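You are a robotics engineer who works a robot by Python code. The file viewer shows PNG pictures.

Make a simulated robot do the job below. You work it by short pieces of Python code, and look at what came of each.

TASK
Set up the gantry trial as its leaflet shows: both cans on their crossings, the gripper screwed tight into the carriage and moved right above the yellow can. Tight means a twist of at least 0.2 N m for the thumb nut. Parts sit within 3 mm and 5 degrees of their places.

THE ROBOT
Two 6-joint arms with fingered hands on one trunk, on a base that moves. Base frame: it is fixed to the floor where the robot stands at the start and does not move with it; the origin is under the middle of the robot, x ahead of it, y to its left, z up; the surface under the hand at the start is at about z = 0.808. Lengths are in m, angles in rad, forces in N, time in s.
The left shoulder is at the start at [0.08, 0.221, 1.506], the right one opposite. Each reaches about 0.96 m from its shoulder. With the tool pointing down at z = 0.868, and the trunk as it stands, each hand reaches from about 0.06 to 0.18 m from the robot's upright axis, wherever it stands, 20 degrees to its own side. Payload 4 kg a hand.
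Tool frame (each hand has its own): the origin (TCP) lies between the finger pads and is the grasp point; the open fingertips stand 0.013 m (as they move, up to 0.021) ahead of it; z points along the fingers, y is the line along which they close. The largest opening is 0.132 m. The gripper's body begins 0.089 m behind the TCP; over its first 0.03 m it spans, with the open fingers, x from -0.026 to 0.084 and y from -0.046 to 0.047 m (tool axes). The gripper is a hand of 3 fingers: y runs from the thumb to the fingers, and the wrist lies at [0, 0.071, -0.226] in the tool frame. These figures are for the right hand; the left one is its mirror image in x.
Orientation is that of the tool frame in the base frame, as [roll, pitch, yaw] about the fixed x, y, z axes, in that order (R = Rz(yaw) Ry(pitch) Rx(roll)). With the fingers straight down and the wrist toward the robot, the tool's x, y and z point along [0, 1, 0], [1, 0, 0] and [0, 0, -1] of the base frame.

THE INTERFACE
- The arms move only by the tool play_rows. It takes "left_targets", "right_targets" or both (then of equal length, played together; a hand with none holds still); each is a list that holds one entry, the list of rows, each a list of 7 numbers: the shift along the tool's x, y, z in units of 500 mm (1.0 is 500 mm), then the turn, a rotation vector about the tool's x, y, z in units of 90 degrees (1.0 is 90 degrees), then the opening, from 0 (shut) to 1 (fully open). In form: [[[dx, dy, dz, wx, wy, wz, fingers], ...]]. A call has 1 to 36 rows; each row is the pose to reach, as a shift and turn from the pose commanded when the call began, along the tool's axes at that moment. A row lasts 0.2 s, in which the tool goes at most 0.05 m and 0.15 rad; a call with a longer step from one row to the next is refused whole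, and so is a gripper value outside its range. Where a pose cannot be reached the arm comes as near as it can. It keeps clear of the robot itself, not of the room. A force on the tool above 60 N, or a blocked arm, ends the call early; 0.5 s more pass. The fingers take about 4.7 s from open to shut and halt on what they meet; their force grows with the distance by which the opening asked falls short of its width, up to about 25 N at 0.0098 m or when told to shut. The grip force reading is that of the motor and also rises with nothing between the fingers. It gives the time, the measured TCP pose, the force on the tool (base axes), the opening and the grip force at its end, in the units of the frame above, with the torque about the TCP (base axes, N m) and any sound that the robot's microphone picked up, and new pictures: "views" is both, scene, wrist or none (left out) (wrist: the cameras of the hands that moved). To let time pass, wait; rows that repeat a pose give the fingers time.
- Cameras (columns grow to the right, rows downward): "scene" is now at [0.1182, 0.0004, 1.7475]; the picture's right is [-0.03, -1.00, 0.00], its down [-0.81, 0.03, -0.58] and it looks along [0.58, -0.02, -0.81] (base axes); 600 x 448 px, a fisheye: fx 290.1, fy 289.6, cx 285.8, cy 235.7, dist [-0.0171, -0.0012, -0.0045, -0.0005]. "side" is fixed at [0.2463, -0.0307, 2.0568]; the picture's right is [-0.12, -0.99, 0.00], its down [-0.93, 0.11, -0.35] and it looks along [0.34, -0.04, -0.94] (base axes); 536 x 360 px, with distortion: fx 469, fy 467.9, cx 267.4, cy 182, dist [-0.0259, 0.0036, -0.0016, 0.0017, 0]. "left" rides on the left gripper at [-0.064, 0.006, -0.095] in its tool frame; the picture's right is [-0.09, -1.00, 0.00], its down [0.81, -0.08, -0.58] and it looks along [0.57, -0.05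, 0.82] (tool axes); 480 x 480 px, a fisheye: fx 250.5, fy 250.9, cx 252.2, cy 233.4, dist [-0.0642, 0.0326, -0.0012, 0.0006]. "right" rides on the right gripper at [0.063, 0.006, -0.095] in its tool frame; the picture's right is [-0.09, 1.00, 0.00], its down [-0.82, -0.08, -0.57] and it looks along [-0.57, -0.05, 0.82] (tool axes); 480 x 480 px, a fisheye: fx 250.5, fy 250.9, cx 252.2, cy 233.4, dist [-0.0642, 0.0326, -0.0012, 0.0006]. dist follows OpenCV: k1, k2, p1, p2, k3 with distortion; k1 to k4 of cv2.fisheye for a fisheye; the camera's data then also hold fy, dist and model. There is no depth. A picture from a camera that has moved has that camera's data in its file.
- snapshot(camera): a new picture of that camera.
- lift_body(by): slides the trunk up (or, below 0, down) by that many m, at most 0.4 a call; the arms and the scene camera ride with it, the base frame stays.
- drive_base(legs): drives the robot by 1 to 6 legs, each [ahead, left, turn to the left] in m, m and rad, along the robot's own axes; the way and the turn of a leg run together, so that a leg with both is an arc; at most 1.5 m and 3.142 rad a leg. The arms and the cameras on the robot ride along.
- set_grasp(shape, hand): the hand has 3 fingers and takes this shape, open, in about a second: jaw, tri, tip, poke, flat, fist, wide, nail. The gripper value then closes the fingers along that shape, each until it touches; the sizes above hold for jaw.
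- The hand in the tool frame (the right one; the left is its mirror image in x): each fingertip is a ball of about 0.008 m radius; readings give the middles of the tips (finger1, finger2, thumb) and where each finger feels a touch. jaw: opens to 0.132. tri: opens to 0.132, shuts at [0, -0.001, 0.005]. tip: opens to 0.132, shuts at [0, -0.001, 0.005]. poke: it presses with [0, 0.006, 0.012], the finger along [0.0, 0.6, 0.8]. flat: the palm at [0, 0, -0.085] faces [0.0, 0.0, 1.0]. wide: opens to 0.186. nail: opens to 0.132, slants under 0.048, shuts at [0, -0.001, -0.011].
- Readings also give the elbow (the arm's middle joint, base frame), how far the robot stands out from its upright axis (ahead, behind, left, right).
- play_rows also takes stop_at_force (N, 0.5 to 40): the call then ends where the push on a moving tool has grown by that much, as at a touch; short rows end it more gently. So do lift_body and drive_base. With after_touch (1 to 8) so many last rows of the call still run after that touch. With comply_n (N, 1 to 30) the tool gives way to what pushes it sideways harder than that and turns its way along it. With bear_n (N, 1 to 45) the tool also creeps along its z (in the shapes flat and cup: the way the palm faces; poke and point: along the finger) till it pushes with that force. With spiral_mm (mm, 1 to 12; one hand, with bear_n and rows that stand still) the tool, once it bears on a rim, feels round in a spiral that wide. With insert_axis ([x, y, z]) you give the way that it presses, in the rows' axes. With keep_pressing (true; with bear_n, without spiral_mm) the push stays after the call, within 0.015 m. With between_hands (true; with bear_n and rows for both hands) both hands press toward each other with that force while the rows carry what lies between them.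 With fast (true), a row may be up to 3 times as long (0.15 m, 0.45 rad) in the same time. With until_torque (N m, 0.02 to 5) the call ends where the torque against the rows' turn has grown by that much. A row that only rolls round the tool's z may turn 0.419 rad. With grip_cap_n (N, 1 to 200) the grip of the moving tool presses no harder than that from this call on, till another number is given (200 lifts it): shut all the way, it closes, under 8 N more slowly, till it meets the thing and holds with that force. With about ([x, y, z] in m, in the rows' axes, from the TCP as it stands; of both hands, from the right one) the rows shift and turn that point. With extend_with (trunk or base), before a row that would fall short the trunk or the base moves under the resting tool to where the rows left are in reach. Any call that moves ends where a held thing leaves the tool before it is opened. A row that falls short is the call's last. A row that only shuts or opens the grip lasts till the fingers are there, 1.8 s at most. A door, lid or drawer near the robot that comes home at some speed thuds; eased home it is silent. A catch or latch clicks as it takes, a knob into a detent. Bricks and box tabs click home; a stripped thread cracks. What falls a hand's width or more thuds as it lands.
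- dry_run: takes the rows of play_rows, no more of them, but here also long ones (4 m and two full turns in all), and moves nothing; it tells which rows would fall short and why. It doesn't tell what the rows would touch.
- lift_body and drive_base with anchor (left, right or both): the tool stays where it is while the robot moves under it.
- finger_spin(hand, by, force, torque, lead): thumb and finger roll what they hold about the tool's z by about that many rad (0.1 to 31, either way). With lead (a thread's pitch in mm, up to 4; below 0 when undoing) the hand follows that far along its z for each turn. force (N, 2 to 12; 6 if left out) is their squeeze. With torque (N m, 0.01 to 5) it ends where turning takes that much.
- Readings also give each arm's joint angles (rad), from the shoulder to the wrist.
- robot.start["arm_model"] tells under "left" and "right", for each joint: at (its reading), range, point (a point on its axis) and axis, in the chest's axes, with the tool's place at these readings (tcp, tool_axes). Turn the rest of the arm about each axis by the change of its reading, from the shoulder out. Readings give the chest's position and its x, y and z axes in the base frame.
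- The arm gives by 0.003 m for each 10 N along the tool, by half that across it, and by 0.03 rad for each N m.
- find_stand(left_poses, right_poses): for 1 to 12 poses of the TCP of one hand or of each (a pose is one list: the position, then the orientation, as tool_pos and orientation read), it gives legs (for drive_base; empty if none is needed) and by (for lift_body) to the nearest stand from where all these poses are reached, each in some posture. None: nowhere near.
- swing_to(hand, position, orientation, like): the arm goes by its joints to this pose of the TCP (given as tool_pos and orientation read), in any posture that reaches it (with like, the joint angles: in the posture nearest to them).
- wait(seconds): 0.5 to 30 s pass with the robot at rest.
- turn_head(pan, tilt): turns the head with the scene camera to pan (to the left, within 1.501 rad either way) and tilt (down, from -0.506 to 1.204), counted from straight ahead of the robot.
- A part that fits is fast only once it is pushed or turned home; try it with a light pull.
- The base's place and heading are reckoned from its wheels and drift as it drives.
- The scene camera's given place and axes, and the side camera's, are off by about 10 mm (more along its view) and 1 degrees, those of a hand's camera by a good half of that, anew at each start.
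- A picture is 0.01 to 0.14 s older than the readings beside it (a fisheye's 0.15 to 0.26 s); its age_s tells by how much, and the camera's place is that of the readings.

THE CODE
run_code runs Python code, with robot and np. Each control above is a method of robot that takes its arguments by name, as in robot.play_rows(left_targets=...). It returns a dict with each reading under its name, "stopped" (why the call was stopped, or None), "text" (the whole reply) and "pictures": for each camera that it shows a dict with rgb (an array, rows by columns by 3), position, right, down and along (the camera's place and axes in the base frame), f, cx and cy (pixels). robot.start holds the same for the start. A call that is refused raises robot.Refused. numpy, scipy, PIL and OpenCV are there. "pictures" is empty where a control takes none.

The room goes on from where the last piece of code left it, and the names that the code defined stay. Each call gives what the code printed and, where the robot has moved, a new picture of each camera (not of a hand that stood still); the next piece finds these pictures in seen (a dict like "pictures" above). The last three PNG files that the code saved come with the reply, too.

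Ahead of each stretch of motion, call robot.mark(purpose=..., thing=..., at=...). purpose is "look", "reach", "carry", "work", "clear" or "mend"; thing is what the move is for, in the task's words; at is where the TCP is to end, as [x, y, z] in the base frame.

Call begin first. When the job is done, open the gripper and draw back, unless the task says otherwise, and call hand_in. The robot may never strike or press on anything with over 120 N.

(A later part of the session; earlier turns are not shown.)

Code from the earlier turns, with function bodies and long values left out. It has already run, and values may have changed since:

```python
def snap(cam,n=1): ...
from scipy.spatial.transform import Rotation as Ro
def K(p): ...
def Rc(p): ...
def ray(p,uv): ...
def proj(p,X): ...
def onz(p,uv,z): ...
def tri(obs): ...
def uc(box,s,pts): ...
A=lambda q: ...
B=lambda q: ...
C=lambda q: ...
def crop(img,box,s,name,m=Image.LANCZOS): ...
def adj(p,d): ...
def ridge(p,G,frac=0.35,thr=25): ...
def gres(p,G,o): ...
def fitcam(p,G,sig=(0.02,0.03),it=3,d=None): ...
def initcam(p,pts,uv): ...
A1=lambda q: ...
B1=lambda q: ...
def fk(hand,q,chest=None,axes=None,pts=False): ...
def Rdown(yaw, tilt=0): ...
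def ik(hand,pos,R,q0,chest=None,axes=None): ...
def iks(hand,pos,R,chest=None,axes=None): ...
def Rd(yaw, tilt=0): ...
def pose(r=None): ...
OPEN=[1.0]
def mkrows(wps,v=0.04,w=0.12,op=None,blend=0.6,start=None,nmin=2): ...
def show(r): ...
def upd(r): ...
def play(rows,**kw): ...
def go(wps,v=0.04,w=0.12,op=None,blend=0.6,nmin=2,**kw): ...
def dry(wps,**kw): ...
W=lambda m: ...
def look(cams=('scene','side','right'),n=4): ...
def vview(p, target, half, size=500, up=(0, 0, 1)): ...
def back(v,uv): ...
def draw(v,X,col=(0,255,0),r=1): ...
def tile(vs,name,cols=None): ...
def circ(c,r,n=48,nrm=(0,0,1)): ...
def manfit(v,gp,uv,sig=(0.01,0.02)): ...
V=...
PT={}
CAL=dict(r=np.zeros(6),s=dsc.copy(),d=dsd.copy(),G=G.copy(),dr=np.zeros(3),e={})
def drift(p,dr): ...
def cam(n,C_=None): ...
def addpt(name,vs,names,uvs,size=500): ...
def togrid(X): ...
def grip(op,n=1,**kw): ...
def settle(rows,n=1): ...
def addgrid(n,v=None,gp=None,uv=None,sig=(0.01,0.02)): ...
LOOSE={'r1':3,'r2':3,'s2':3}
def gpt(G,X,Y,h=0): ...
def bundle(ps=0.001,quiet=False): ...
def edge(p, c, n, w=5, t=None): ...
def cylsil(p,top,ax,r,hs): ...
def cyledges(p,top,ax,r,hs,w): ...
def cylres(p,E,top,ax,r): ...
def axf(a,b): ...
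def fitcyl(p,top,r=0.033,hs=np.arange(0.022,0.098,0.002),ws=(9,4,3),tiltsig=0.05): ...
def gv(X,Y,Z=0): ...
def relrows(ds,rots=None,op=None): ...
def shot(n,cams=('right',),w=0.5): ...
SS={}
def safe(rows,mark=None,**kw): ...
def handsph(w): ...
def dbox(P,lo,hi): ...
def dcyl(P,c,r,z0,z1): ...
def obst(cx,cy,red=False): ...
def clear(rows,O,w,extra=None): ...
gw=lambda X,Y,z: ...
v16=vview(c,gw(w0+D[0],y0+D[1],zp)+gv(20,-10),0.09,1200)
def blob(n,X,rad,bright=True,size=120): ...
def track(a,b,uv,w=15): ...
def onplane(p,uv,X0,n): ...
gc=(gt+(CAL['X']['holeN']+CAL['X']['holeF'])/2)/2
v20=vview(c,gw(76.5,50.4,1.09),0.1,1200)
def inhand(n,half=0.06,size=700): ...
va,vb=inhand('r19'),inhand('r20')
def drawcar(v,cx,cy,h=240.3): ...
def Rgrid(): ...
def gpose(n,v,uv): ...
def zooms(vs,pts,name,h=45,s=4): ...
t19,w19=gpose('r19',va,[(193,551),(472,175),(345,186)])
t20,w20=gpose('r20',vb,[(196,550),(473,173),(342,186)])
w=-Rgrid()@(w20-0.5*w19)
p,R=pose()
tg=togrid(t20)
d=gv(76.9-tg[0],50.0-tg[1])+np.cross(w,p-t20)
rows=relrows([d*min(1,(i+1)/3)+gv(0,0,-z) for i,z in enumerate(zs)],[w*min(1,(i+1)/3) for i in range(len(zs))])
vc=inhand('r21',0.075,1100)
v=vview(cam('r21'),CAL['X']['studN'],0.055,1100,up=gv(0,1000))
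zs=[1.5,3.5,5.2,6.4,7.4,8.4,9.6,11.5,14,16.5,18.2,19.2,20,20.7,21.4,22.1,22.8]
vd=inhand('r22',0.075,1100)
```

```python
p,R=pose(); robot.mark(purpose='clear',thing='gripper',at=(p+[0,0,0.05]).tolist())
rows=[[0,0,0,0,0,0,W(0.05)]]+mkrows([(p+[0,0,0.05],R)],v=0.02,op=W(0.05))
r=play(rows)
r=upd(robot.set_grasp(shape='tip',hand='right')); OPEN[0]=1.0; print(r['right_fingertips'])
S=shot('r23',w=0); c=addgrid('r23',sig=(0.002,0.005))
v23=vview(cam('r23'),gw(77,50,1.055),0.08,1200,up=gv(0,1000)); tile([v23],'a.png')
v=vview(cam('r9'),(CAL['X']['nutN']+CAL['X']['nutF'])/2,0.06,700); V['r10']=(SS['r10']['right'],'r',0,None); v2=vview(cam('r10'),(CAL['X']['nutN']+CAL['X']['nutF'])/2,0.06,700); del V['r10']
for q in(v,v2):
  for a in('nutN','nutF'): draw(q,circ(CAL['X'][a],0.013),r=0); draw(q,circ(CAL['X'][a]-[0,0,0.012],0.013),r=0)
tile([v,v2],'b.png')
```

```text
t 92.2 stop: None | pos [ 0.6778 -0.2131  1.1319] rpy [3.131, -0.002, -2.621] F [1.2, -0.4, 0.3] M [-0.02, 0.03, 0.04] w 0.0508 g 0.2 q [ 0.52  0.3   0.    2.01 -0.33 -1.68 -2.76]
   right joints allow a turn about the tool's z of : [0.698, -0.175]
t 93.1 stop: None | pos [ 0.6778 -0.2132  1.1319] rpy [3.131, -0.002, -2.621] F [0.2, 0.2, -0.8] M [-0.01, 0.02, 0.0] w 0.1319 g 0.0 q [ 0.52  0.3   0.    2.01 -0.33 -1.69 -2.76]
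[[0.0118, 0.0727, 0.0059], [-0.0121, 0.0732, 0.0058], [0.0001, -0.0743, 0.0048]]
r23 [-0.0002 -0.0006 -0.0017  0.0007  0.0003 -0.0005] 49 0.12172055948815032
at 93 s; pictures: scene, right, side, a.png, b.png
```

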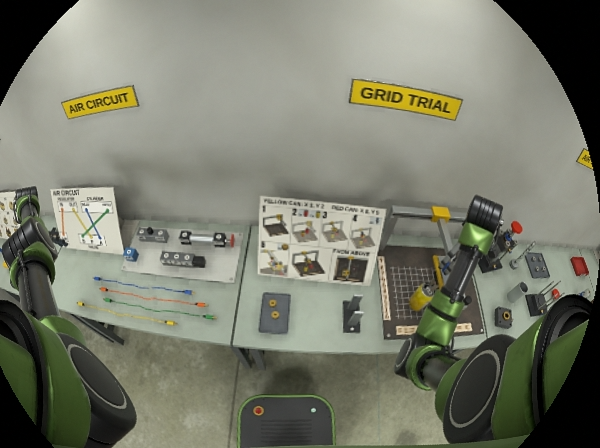

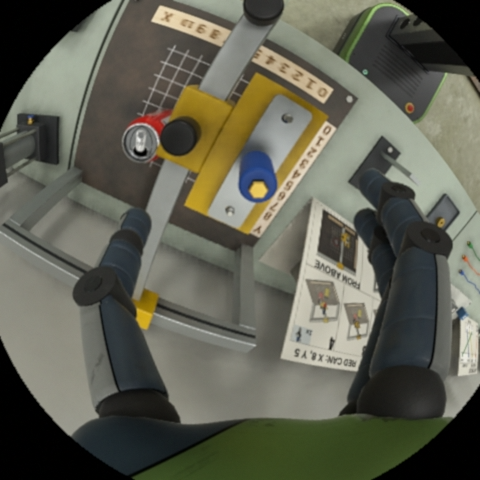

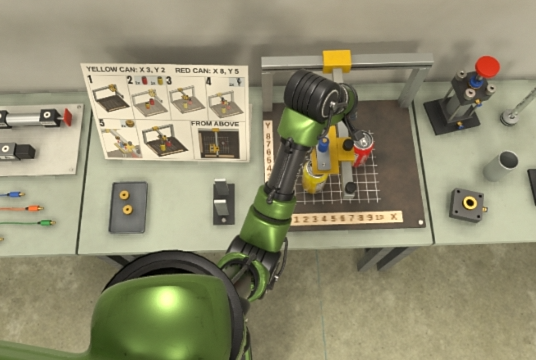

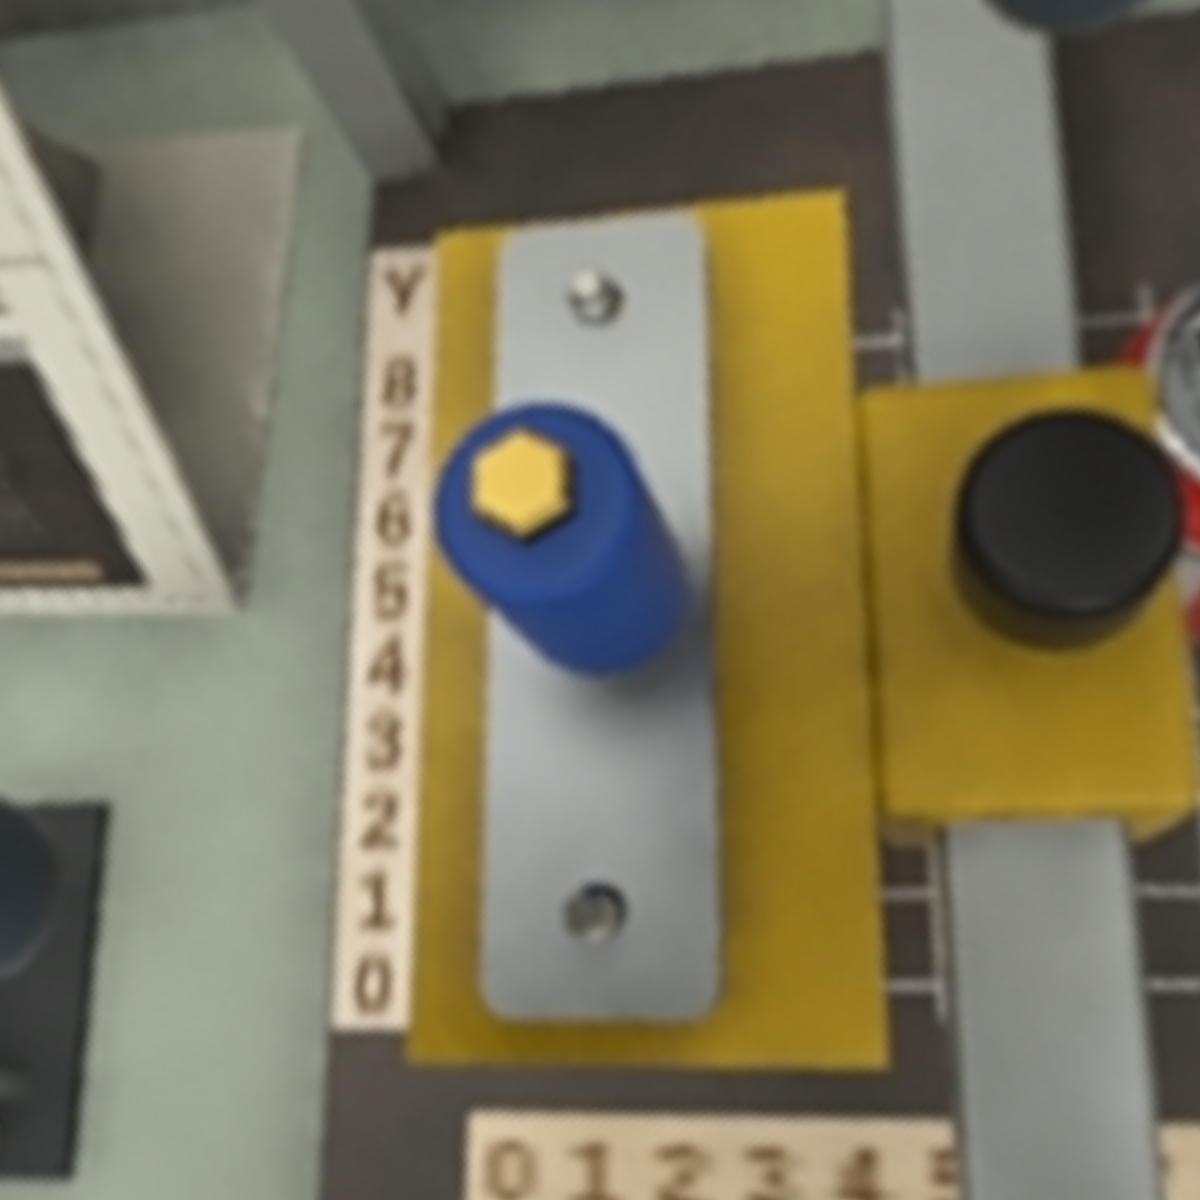

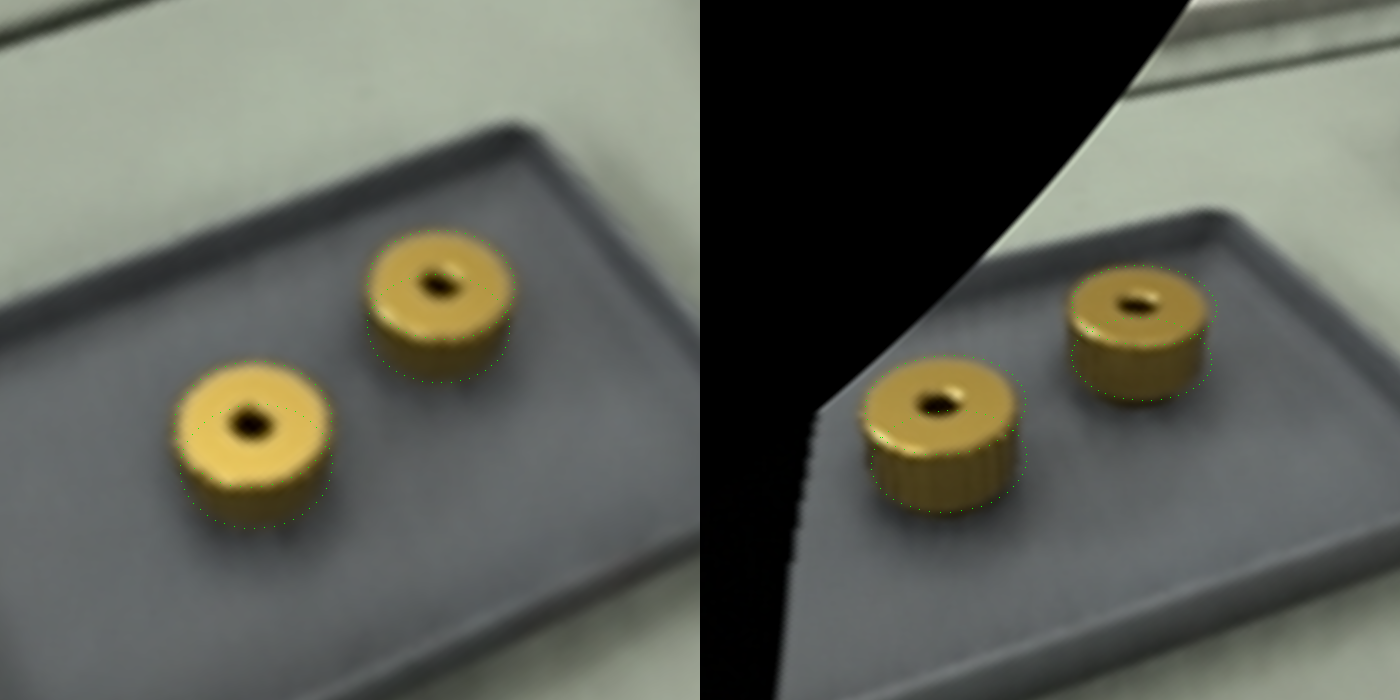

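```python
for a in('bL','sbolt'): PT[a]['r23']=blob('r23',CAL['X'][a],0.0055)[0]
for a,uv in dict(cFR=(846,187),cNR=(890,1069),cNL=(407,1061),studN=(589,914)).items(): PT[a]['r23']=back(v23,uv)[0]
V.pop('r22',None)
p,R=pose(); nN=CAL['X']['nutN']; Rn=Rd(95); pre=nN+[0,0,0.032]-0.002*Rn[:,1]
rows=mkrows([((0.675,-0.08,1.125),Rd(116)),((0.668,0.14,1.03),Rd(104)),(pre+[0,-0.015,0.05],Rn),(pre,Rn,0.022)],v=0.04,op=W(0.034))
r=safe(rows,('reach','thumb nut',nN)); print(r['right_fingertips'])
S=shot('r24',('right','scene','side')); c=cam('r24'); p,R=S['pose']
v24=vview(c,nN+[0.015,0,0],0.075,1200)
for a in('nutN','nutF'): draw(v24,circ(CAL['X'][a],0.013))
for t in S['tips']: cc=p+R@t; draw(v24,circ(cc,0.008,nrm=cc-c['position']))
tile([v24],'a.png')
```

```text
t 97.4 stop: None | pos [0.6569 0.3091 0.8566] rpy [3.137, -0.008, -3.046] F [0.3, 0.3, -0.5] M [-0.01, -0.01, 0.01] w 0.0343 g 0.1 q [-0.71  0.34  0.    1.12 -0.57 -1.85 -1.01]
   right joints allow a turn about the tool's z of : [0.524, -1.92]
[[0.012, 0.0238, 0.0054], [-0.0122, 0.025, 0.0053], [0.0, -0.0264, 0.0041]]
t 97.9 stop: None | pos [0.6568 0.3092 0.8566] rpy [3.137, -0.008, -3.046] F [0.1, -0.1, 0.3] M [-0.01, -0.02, 0.01] w 0.0343 g 0.0 q [-0.71  0.34  0.    1.12 -0.57 -1.85 -1.01]
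   left_mean force : [-0.09, 0.05, 0.12]
   right_mean force : [0.13, 0.13, -0.04]
at 98 s; pictures: scene, right, side, a.png
```

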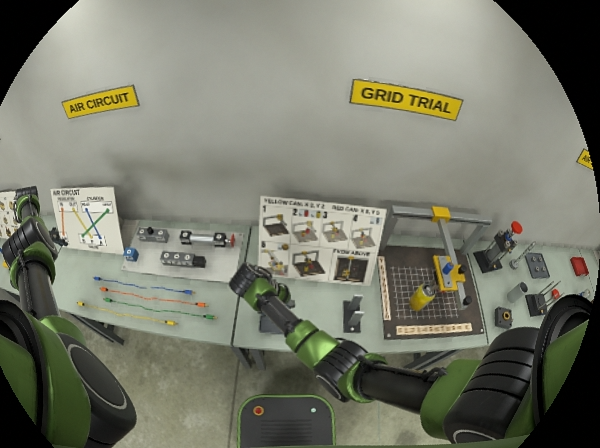

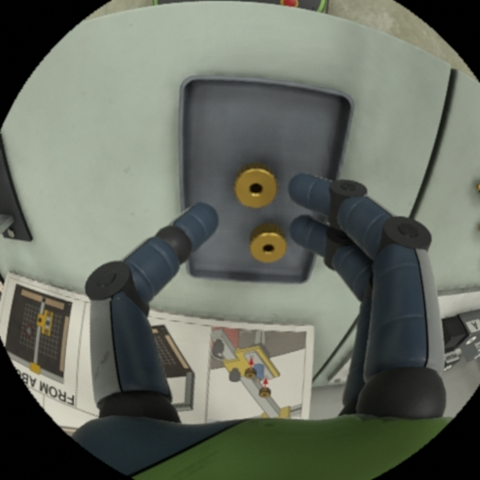

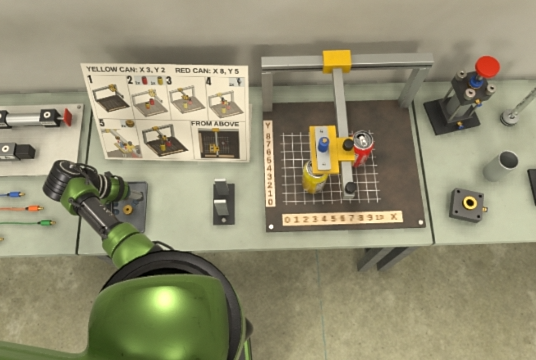

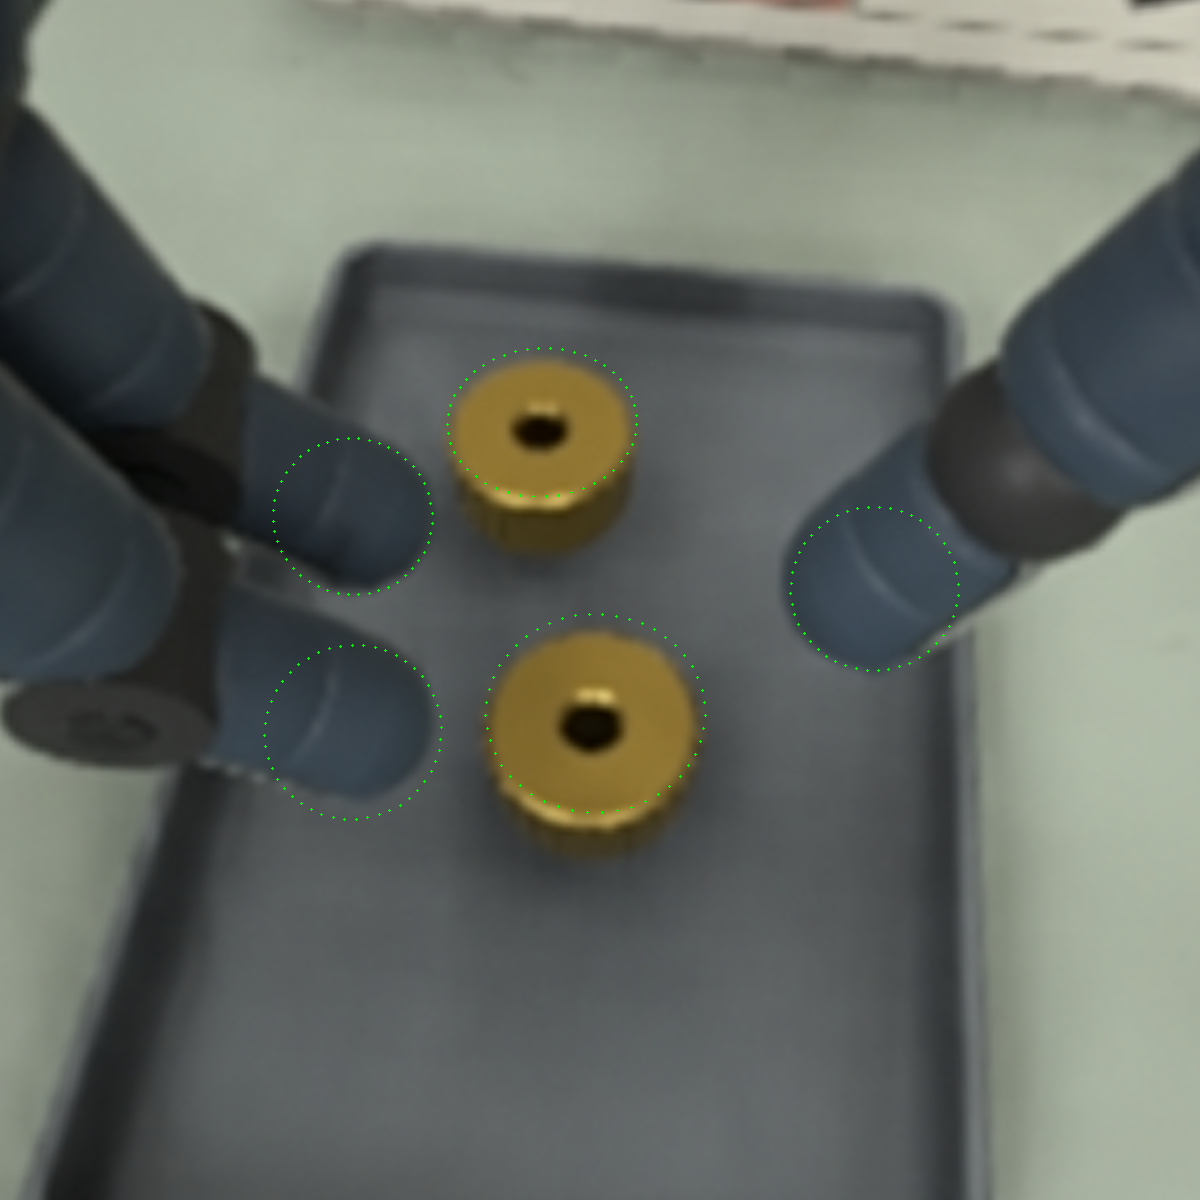

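```python
PT['nutN']['r24']=back(v24,(592,722))[0]; PT['nutF']['r24']=back(v24,(541,427))[0]
bundle(quiet=True)
for a in('nutN','nutF'): print(a,CAL['X'][a],{n:np.round(proj(cam(n),CAL['X'][a])[0]-uv,1) for n,uv in PT[a].items()})
for a in('cNR','cFR','cNL','studN'): print(a,togrid(CAL['X'][a]),{n:np.round(proj(cam(n),CAL['X'][a])[0]-uv,1) for n,uv in PT[a].items()})
# mean nominal mount, to get the tool pose from a registered camera pose
ms=[(S['pose'][1].T@(S['right']['position']-S['pose'][0]),Ro.from_matrix(S['pose'][1].T@Rc(S['right']))) for S in SS.values()]
MT=np.mean([m[0] for m in ms],0); MR=Ro.concatenate([m[1] for m in ms]).mean().as_matrix(); print(MT,np.std([m[0] for m in ms],0))
def toolof(c):
    R=Rc(c)@Ro.from_rotvec(CAL['r'][3:]).as_matrix().T@MR.T; return c['position']-R@(MT+MR@CAL['r'][:3]),R
pc,Rcc=toolof(cam('r24')); print(pc,pose()[0],Rcc[:,2],pose()[1][:,2])
for n,X in(('r19',np.r_[gc[:2],0.948]),):
    a,b=toolof(cam(n)); print('stem in tool',b.T@(X-a))
```

```text
r [-1.47  2.75 -0.33 -7.73  6.46  1.94]
G [ 634.58 -128.34  808.95  -86.17   25.39]
dr [-0.55 -3.21 -0.91]
sig r [0.0008 0.001  0.001  0.001  0.0011 0.0011] G [0.6722 0.7907 1.2331 1.251  0.0174]
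r0 [-0.1 -0.2  0.2 -1.4 -1.7 -0.4]; r1 [-0.8  0.7 -0.2 -0.4  1.4  0.6]; r2 [0.8 2.4 0.5 2.7 0.6 1.3]; s1 [ 0.   0.1  0.1  0.  -0.  -0.2]; s2 [-0.7 -0.4 -1.4  1.5 -1.4 -1. ]; d1 [-0.  0. -0. -0. -0. -0.]; r4 [0.1 0.1 0.  0.7 0.5 0.4]; r8 [-0.5 -0.4  0.2 -0.4  0.9 -0.4]; r9 [ 0.2 -0.6 -0.2 -0.9  0.6 -0.2]; r13 [ 0.6 -0.1  0.3 -3.1  0.3  0.2]; r14 [-0.1  0.6 -0.5 -1.2 -0.4  1.1]; r17 [-0.9 -0.2  0.1  1.   0.6  0.3]; r18 [ 0.4  0.2 -0.2  1.  -0.1 -0.5]; r19 [-0.6  0.   0.3  1.2  0.5 -0.7]; r20 [-0.2  0.3 -0.1  0.6 -0.5  0.4]; d18 [-0.  0. -0. -0. -0.  0.]; r21 [ 1.2 -0.6  0.3 -0.6 -0.3  0.5]; r23 [-0.  -0.  -0.7  2.6 -0.2 -0.7]; r24 [-0.1  0.5  0.2 -0.6 -0.1 -0. ]; 
nutN [0.6584 0.3109 0.8233] {'s2': array([0. , 0.1]), 'r2': array([ 0. , -0.2]), 'd1': array([-0.1,  0.2]), 'r9': array([ 0. , -0.1]), 'r24': array([-0. ,  0.2])}
nutF [0.7023 0.3198 0.8233] {'s2': array([0., 0.]), 'r2': array([-0.1,  0.2]), 'd1': array([-0.1,  0. ]), 'r9': array([0., 0.]), 'r24': array([-0. , -0.1])}
cNR [112.4813  -9.9146 240.0717] {'r17': array([ 0.1, -0.2]), 'r20': array([0.3, 0.2]), 'r23': array([-0.5,  0. ])}
cFR [112.3623 110.1863 241.9557] {'r17': array([-0.1,  0.2]), 'r20': array([-0.2,  0.1]), 'r21': array([-0. , -0.3]), 'r23': array([0.4, 0.1])}
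cNL [ 50.9644  -9.8419 240.8289] {'r17': array([ 0. , -0.2]), 'r20': array([-0.2,  0.3]), 'r21': array([0. , 0.2]), 'r23': array([-0.1, -0.2])}
studN [ 77.7794   7.9079 255.2087] {'r17': array([-0.1,  0. ]), 'r20': array([-0.2, -0.2]), 'r23': array([0.2, 0.2])}
[ 0.063   0.0062 -0.0957] [0.0009 0.0009 0.0008]
[0.6572 0.3091 0.8576] [0.6568 0.3092 0.8566] [-0.0059  0.0034 -1.    ] [-0.0084  0.0038 -1.    ]
stem in tool [-0.001   0.0023  0.0051]
at 98 s; pictures: none, as the robot has not moved
```

```python
nN=CAL['X']['nutN']; d=nN-0.0016*Rn[:,1]-pc; d[2]=0
Rt=Rn@Ro.from_rotvec([-0.012,0,0]).as_matrix(); print('thumb z vs fingers',(Rt@[0,-0.02,0])[2],(Rt@[0,0.02,0])[2])
w=Ro.from_matrix(Rt@Rcc.T).as_rotvec()
zs=[3,8,13,18,23,27,29.5,31,32,32.7,33.3,33.9,34.5,35.1,35.7]
r=play(relrows([d*min(1,(i+1)/3)+[0,0,-z/1000] for i,z in enumerate(zs)],[w*min(1,(i+1)/3) for i in range(len(zs))]),stop_at_force=1.8)
print(r['right_fingertips'])
S=shot('r25'); c=cam('r25'); p,R=S['pose']
v25=vview(c,nN,0.05,1000); draw(v25,circ(nN,0.013)); tile([v25],'a.png')
```

```text
thumb z vs fingers -0.00023999424004147185 0.00023999424004147185
t 101.1 stop: None | pos [0.6593 0.3087 0.8208] rpy [3.133, 0.0, -3.061] F [0.3, 0.5, 0.5] M [-0.02, -0.02, 0.01] w 0.0343 g 0.0 q [-0.7   0.37  0.    0.95 -0.55 -1.74 -0.92]
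   right joints allow a turn about the tool's z of : [4.014, -1.92]
[[0.012, 0.0238, 0.0054], [-0.0122, 0.025, 0.0053], [0.0, -0.0264, 0.0041]]
t 101.6 stop: None | pos [0.6594 0.3089 0.8209] rpy [3.133, 0.0, -3.061] F [-0.8, 0.2, -0.1] M [0.03, 0.02, 0.0] w 0.0343 g 0.1 q [-0.7   0.37  0.    0.95 -0.55 -1.74 -0.92]
   left_mean force : [-0.15, -0.01, -0.39]
   right_mean force : [-0.21, 0.25, 0.31]
at 102 s; pictures: scene, right, side, a.png
```

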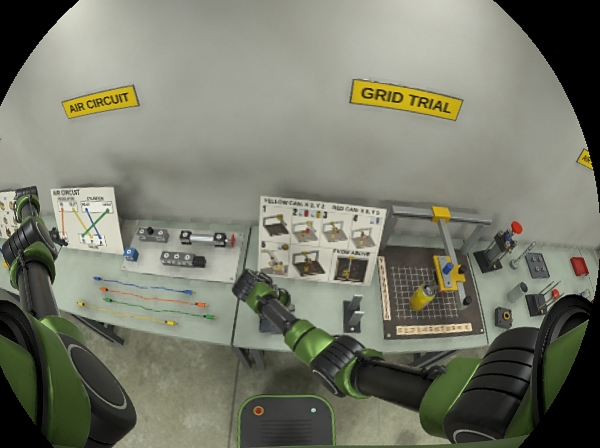

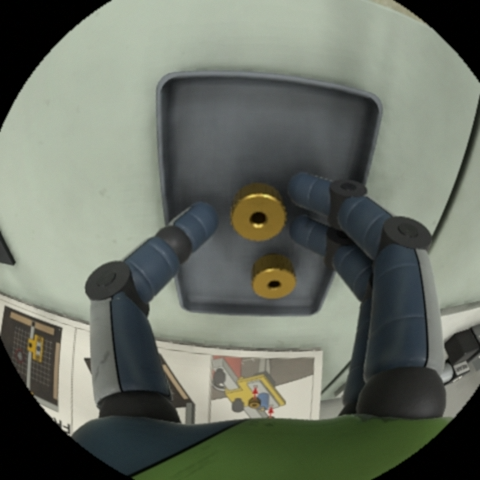

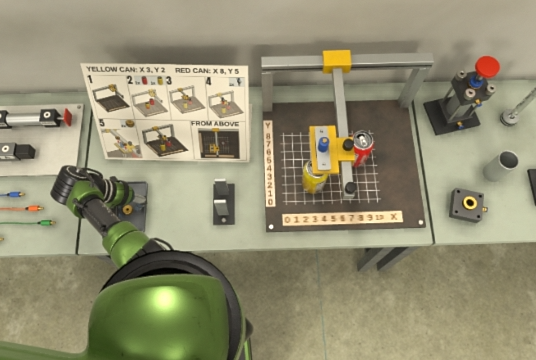

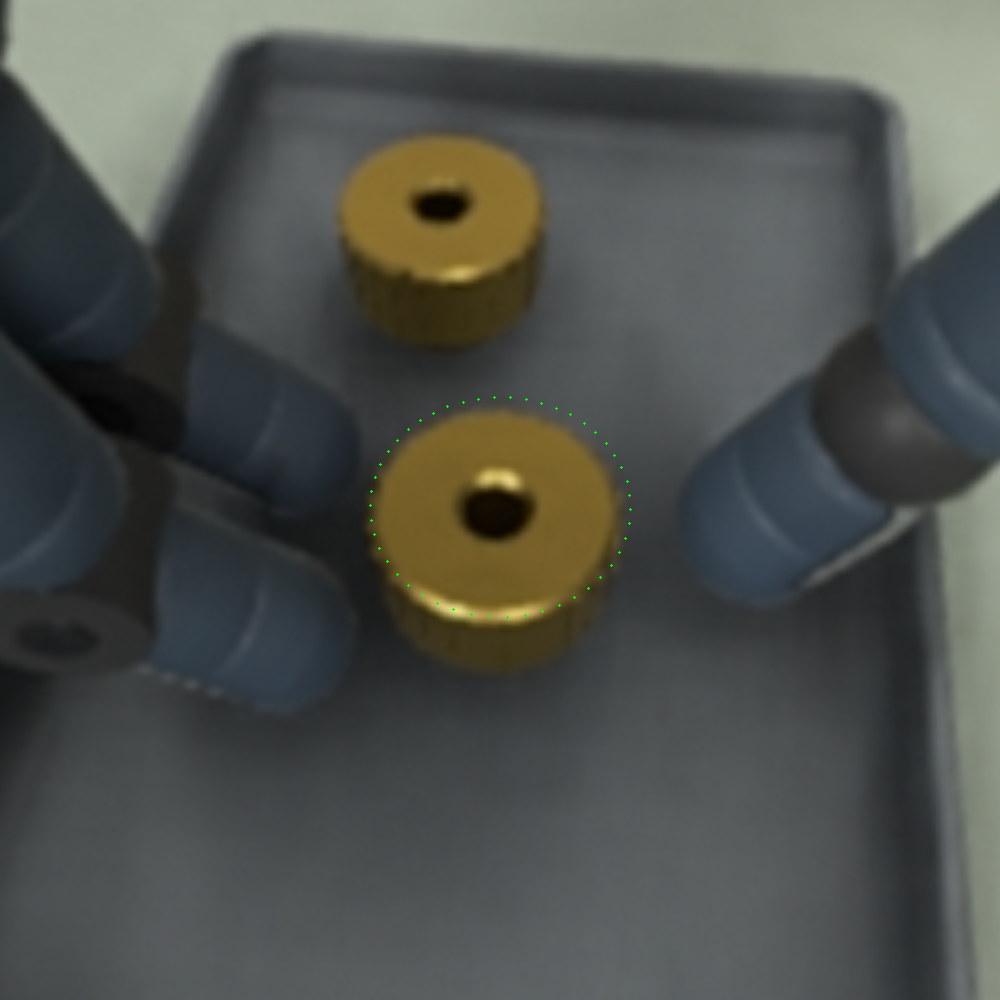

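```python
r=grip(0,1,grip_cap_n=9); print(r['right_fingertips'])
S=shot('r26'); c=cam('r26'); p,R=S['pose']; print(S['tips'])
v26=vview(c,nN,0.05,1000); draw(v26,circ(nN,0.013)); tile([v26],'a.png')
```

```text
t 103.9 stop: None | pos [0.6605 0.3085 0.8209] rpy [3.133, 0.0, -3.061] F [-0.3, 0.3, -0.5] M [0.02, 0.01, 0.05] w 0.0188 g 8.3 q [-0.7   0.38  0.    0.95 -0.55 -1.74 -0.92]
   left_mean force : [0.17, -0.05, -0.27]
   right_mean force : [0.02, 0.02, -0.11]
   right_touch : [[0.0071, 0.0114, 0.0044], [-0.0068, 0.0112, 0.0048], [0.0006, -0.0099, 0.0042]]
   right joints allow a turn about the tool's z of : [4.014, -1.92]
[[0.0117, 0.0162, 0.0043], [-0.0124, 0.0144, 0.0051], [-0.0003, -0.0184, 0.0028]]
t 104.4 stop: None | pos [0.6605 0.3085 0.821 ] rpy [3.133, 0.0, -3.061] F [-0.1, -0.4, 0.1] M [0.02, -0.02, 0.0] w 0.0183 g 9.3 q [-0.7   0.38  0.    0.95 -0.55 -1.74 -0.92]
   left_mean force : [-0.06, -0.2, -0.01]
   right_mean force : [0.06, -0.14, 0.1]
   right_touch : [[0.0077, 0.0114, 0.0051], [-0.0069, 0.0106, 0.0057], [0.0015, -0.0111, 0.0047]]
[[ 0.0117  0.0162  0.0043]
 [-0.0124  0.0144  0.0051]
 [-0.0003 -0.0184  0.0028]]
at 104 s; pictures: scene, right, side, a.png
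```

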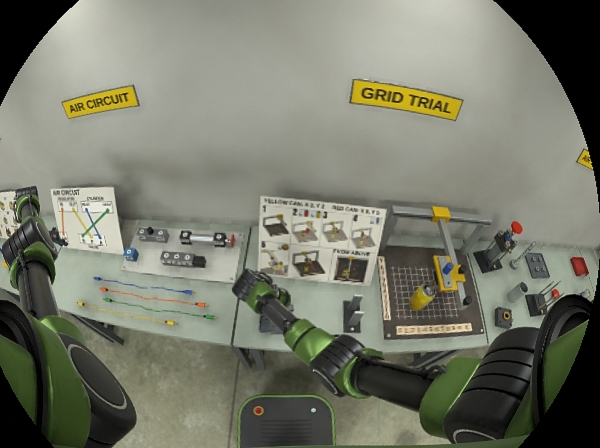

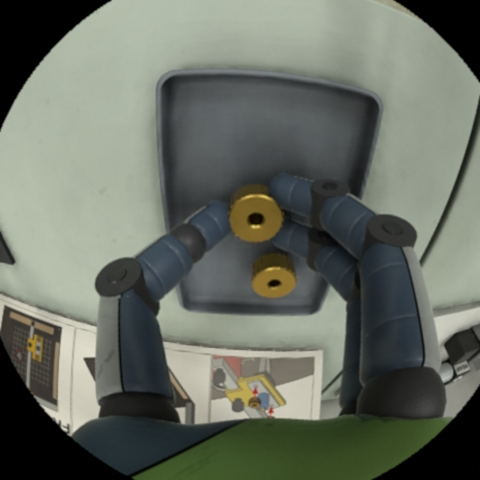

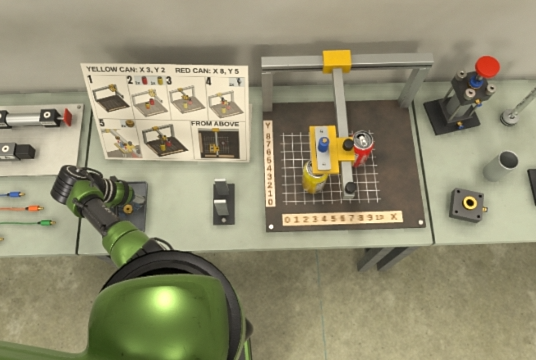

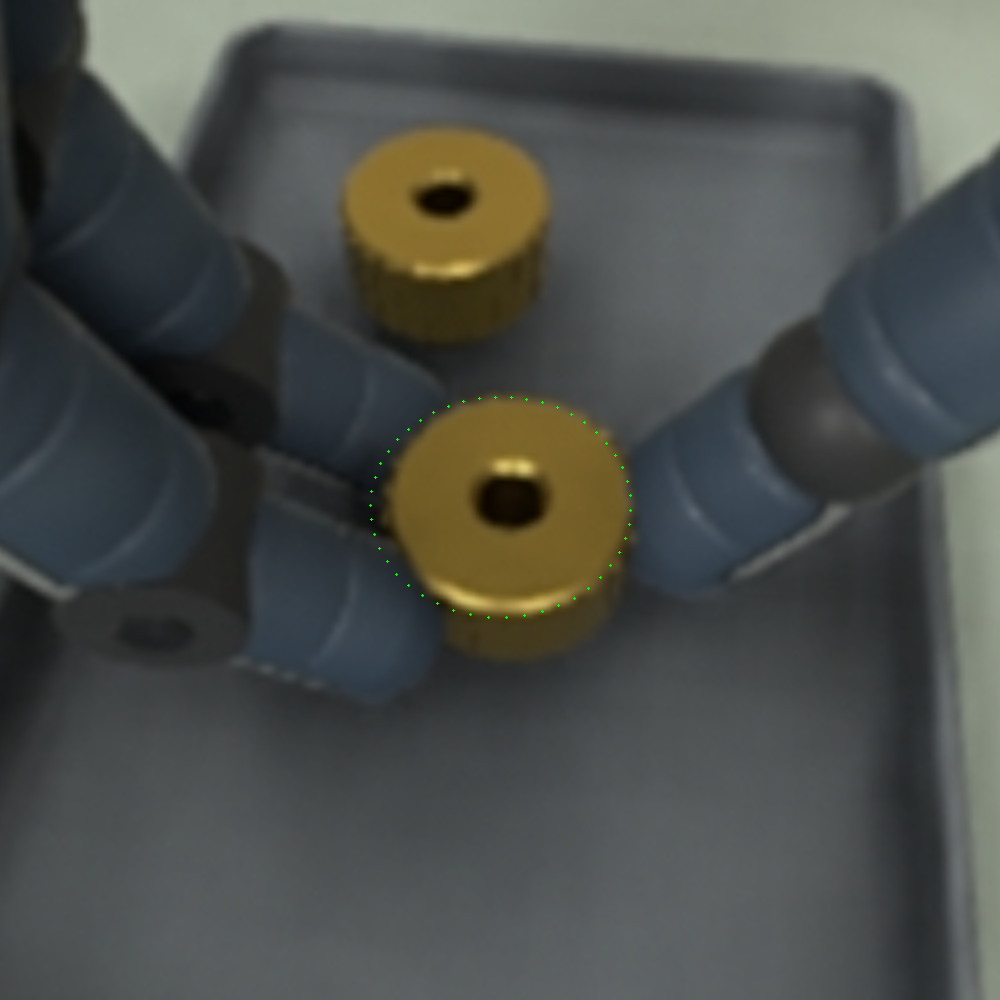

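```python
p,R=pose(); Rs=Ro.from_euler('z',-10,degrees=True).as_matrix()@R
pt=gw(77.5,92,1.101)-0.0015*Rs[:,1]
rows=mkrows([(p+[0,0,0.035],R,0.015),((0.675,0.20,1.0),Ro.from_euler('z',12,degrees=True).as_matrix()@R),((0.71,0.0,1.115),Ro.from_euler('z',8,degrees=True).as_matrix()@R),(pt+[0,0.03,0.028],Rs),(pt,Rs,0.02)],v=0.04)
r=safe(rows,('carry','thumb nut',pt-[0,0,0.027]))
S=shot('r27'); c=addgrid('r27',sig=(0.002,0.005)); c=cam('r27')
v27=vview(c,gw(80,60,1.06),0.085,1300,up=gv(0,1000)); draw(v27,[CAL['X'][a] for a in('cNR','cFR','cNL','studN')],(255,0,0)); draw(v27,circ(gw(77.5,92,1.064),0.003,16),(255,0,0),0); tile([v27],'a.png')
```

```text
t 109.5 stop: None | pos [ 0.7191 -0.216   1.1004] rpy [3.125, 0.001, 3.054] F [0.5, -1.1, -1.4] M [0.03, -0.01, 0.03] w 0.0189 g 9.4 q [ 0.43  0.41  0.    1.73 -0.66 -1.81 -2.18]
   right_touch : [[0.0084, 0.0114, 0.0056], [-0.0066, 0.0111, 0.0056], [0.001, -0.0113, 0.0035]]
   right joints allow a turn about the tool's z of : [0.349, -0.873]
t 110.0 stop: None | pos [ 0.7192 -0.2163  1.1005] rpy [3.127, 0.003, 3.054] F [-1.2, -0.4, 0.1] M [-0.01, 0.01, 0.0] w 0.0189 g 9.2 q [ 0.43  0.41  0.    1.73 -0.66 -1.81 -2.18]
   left_mean force : [-0.3, 0.14, -0.11]
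   right_mean force : [-0.28, 0.22, -0.3]
   right_touch : [[0.0079, 0.0104, 0.0048], [-0.0074, 0.0116, 0.0056], [0.001, -0.0111, 0.0036]]
r27 [-0.0004  0.001  -0.0012 -0.0001  0.0001 -0.0018] 24 0.11121884712790878
at 110 s; pictures: scene, right, side, a.png
```

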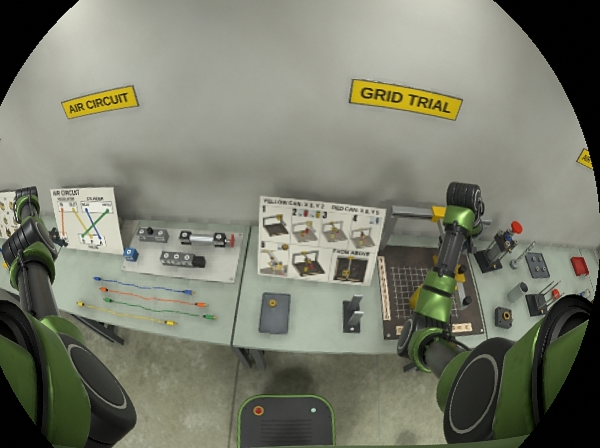

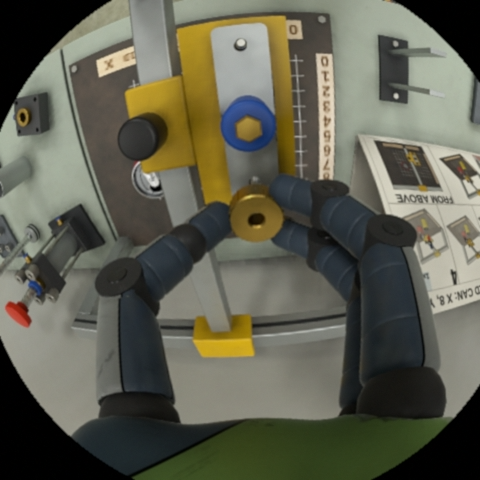

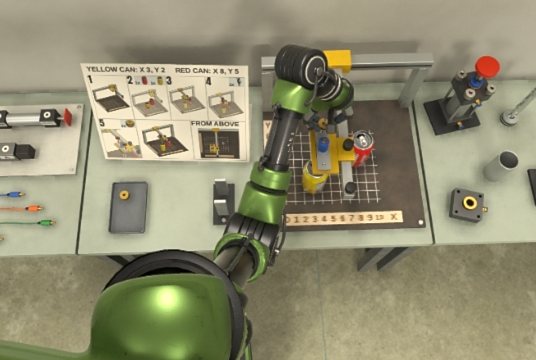

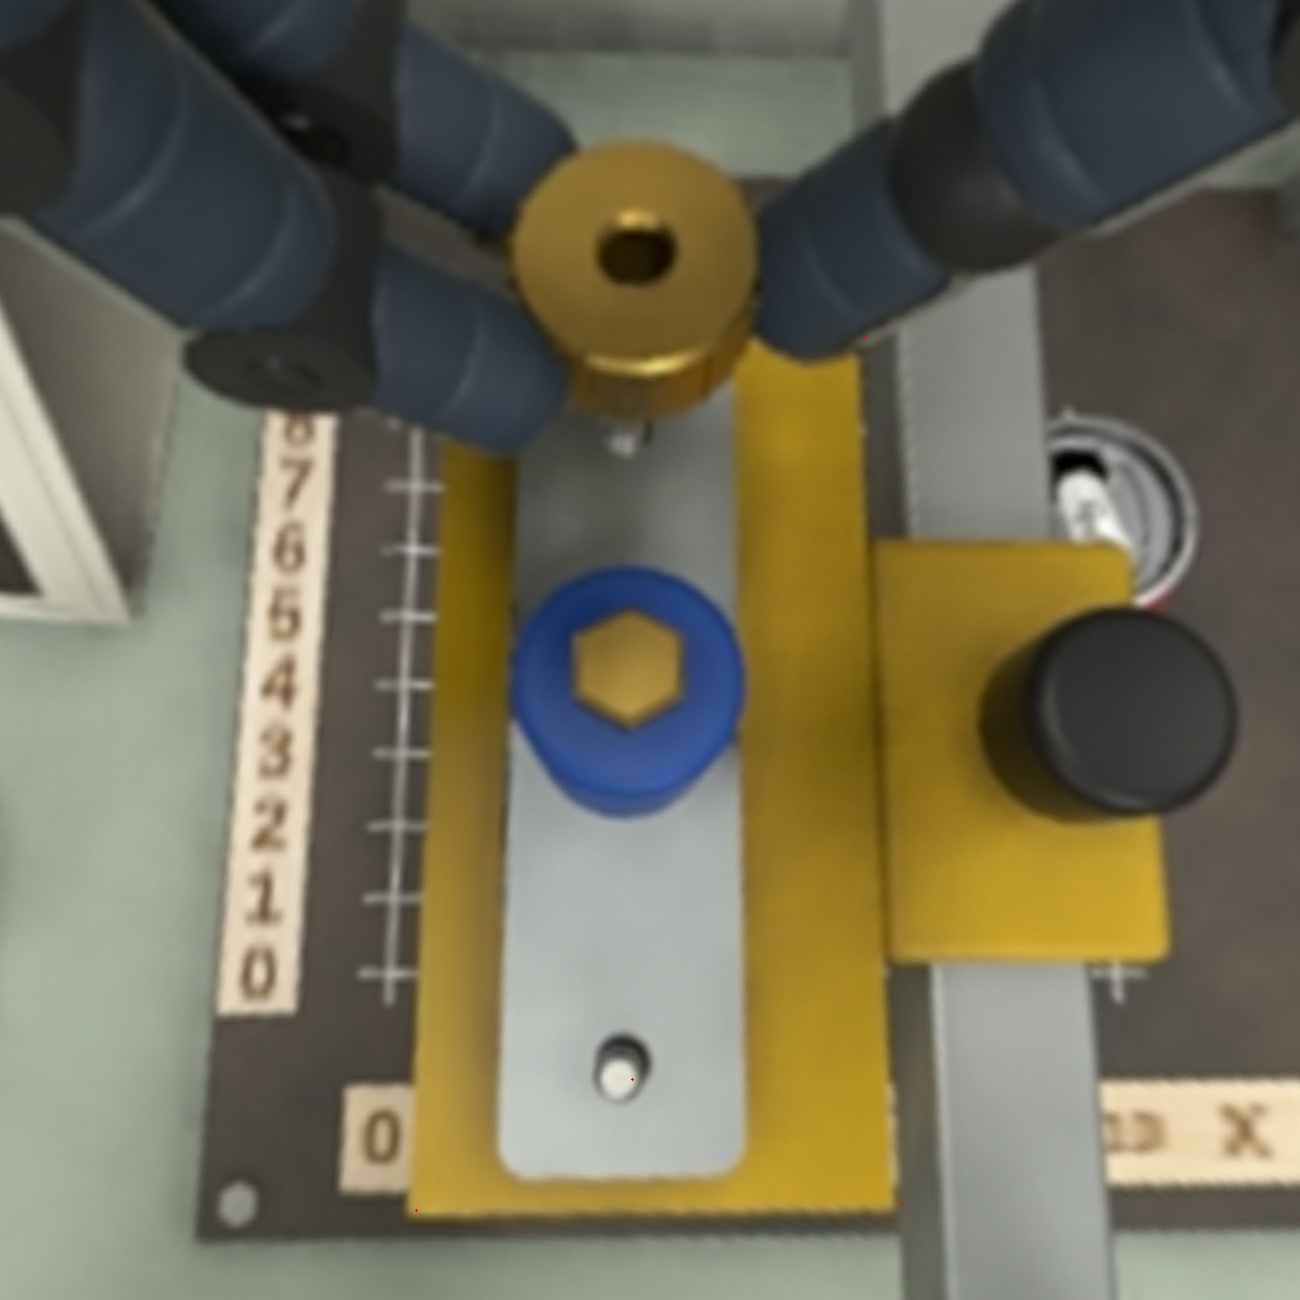

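```python
for a in('bL','sbolt','bR'): PT[a]['r27']=blob('r27',CAL['X'][a],0.0055)[0]
for a,uv in dict(cFR=(858,342),cNR=(897,1210),cNL=(408,1218),studN=(617.5,1082)).items(): PT[a]['r27']=back(v27,uv)[0]
del PT['cFR']['r27']
PT['gtop2']={'r27':back(v27,(628,664))[0],'r23':back(v23,(521,480))[0]}
LOOSE['r23']=2
bundle(quiet=True)
for a in('cNR','cFR','cNL','wNR','studN','gtop2'): print(a,togrid(CAL['X'][a]),{n:np.round(proj(cam(n),CAL['X'][a])[0]-uv,1) for n,uv in PT[a].items()})
c=cam('r27'); pc,Rcc=toolof(c); print(togrid(pc),Rcc[:,2])
vn=vview(c,pc+Rcc@[0,0.001,0.004],0.025,1000,up=gv(0,1000)); tile([vn],'a.png')
q=dict(c); q['rgb']=V['r26'][0]['rgb']; vn0=vview(q,pc+Rcc@[0,0.001,0.004],0.025,1000,up=gv(0,1000)); tile([vn0],'b.png')
u=back(v27,(636,249))
for z in(-0.003,-0.002,-0.001,0):
    X=onplane(c,u,pc+Rcc@[0,0,z],Rcc[:,2]); print(z,Rcc.T@(X-pc),togrid(X))
v=vview(cam('r23'),gw(77,92,1.06),0.02,700,up=gv(0,1000)); draw(v,circ(gw(77,92,CAL['X']['studN'][2]),0.003,24),(255,0,0),1)
v2=vview(cam('r23'),gw(77,8,1.06),0.02,700,up=gv(0,1000)); draw(v2,circ(gw(77,8,CAL['X']['studN'][2]),0.003,24),(255,0,0),1); tile([v,v2],'c.png')
```

```text
r [-1.43  3.21 -0.38 -7.71  6.45  1.89]
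G [ 634.77 -128.27  809.3   -86.21   25.39]
dr [-0.39 -2.87 -0.88]
sig r [0.0007 0.001  0.001  0.001  0.0011 0.0011] G [0.6655 0.7666 1.2029 1.2554 0.0174]
r0 [-0.1 -0.2  0.1 -1.4 -1.7 -0.3]; r1 [-1.1  0.6 -0.3 -0.2  1.2  0.8]; r2 [0.8 2.4 0.6 2.7 0.6 1.5]; s1 [ 0.1  0.1  0.1  0.  -0.  -0.2]; s2 [-0.7 -0.4 -1.4  1.6 -1.6 -1. ]; d1 [ 0.  0. -0. -0. -0. -0.]; r4 [0.1 0.1 0.1 0.7 0.5 0.4]; r8 [-0.5 -0.4  0.2 -0.4  0.8 -0.3]; r9 [ 0.2 -0.6 -0.2 -0.9  0.6 -0.1]; r13 [ 0.7 -0.1  0.3 -3.1  0.3  0.3]; r14 [-0.   0.5 -0.5 -1.  -0.3  1.2]; r17 [-0.6 -0.3 -0.1  0.7  0.2  0. ]; r18 [ 0.4  0.1 -0.3  1.1 -0.2 -0.4]; r19 [-0.6 -0.1  0.3  1.3  0.4 -0.6]; r20 [ 0.1  0.4 -0.2  0.9 -0.8  0.1]; d18 [-0.  0.  0. -0.  0.  0.]; r21 [ 1.4 -0.7  0.1 -0.6 -0.7  0.2]; r23 [ 0.2  0.2 -1.   3.1 -0.3 -1.1]; r24 [-0.1  0.5  0.2 -0.5 -0.1 -0. ]; r25 [ 0. -0. -0. -0.  0.  0.]; r26 [ 0. -0. -0.  0.  0. -0.]; r27 [-0.7  0.4  0.3  1.   1.2 -0.3]; 
cNR [112.4276  -9.93   240.9606] {'r17': array([ 0.1, -0.1]), 'r20': array([0.1, 0.1]), 'r23': array([-0.6, -0.1]), 'r27': array([ 0.1, -0.1])}
cFR [112.1449 110.3271 241.8563] {'r17': array([-0.1,  0.2]), 'r20': array([-0.2,  0.2]), 'r21': array([-0. , -0.2]), 'r23': array([ 0.4, -0. ])}
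cNL [ 50.929   -9.9666 241.2736] {'r17': array([ 0.2, -0.3]), 'r20': array([-0.2,  0.2]), 'r21': array([0.1, 0.1]), 'r23': array([-0.1, -0.4]), 'r27': array([-0. ,  0.3])}
wNR [ 92.7377  27.5174 242.1339] {'r17': array([-0.2,  0.3]), 'r20': array([ 0.1, -0. ]), 'r21': array([ 0.3, -0.1])}
studN [ 77.0358   7.9641 254.1448] {'r17': array([-0.1, -0.1]), 'r20': array([ 0.2, -0. ]), 'r23': array([0.5, 0.4]), 'r27': array([-0.4,  0.2])}
gtop2 [ 77.3098  50.9634 288.551 ] {'r27': array([ 0., -0.]), 'r23': array([-0.1,  0. ])}
[ 79.1759  91.5213 290.9752] [ 0.0029  0.0145 -0.9999]
-0.003 [ 0.0002  0.0014 -0.003 ] [ 77.8075  91.2756 293.9952]
-0.002 [-0.0004  0.0014 -0.002 ] [ 77.827   91.9149 292.9958]
-0.001 [-0.001   0.0013 -0.001 ] [ 77.8465  92.5542 291.9965]
0 [-0.0017  0.0013  0.    ] [ 77.866   93.1936 290.9972]
at 110 s; pictures: a.png, b.png, c.png
```

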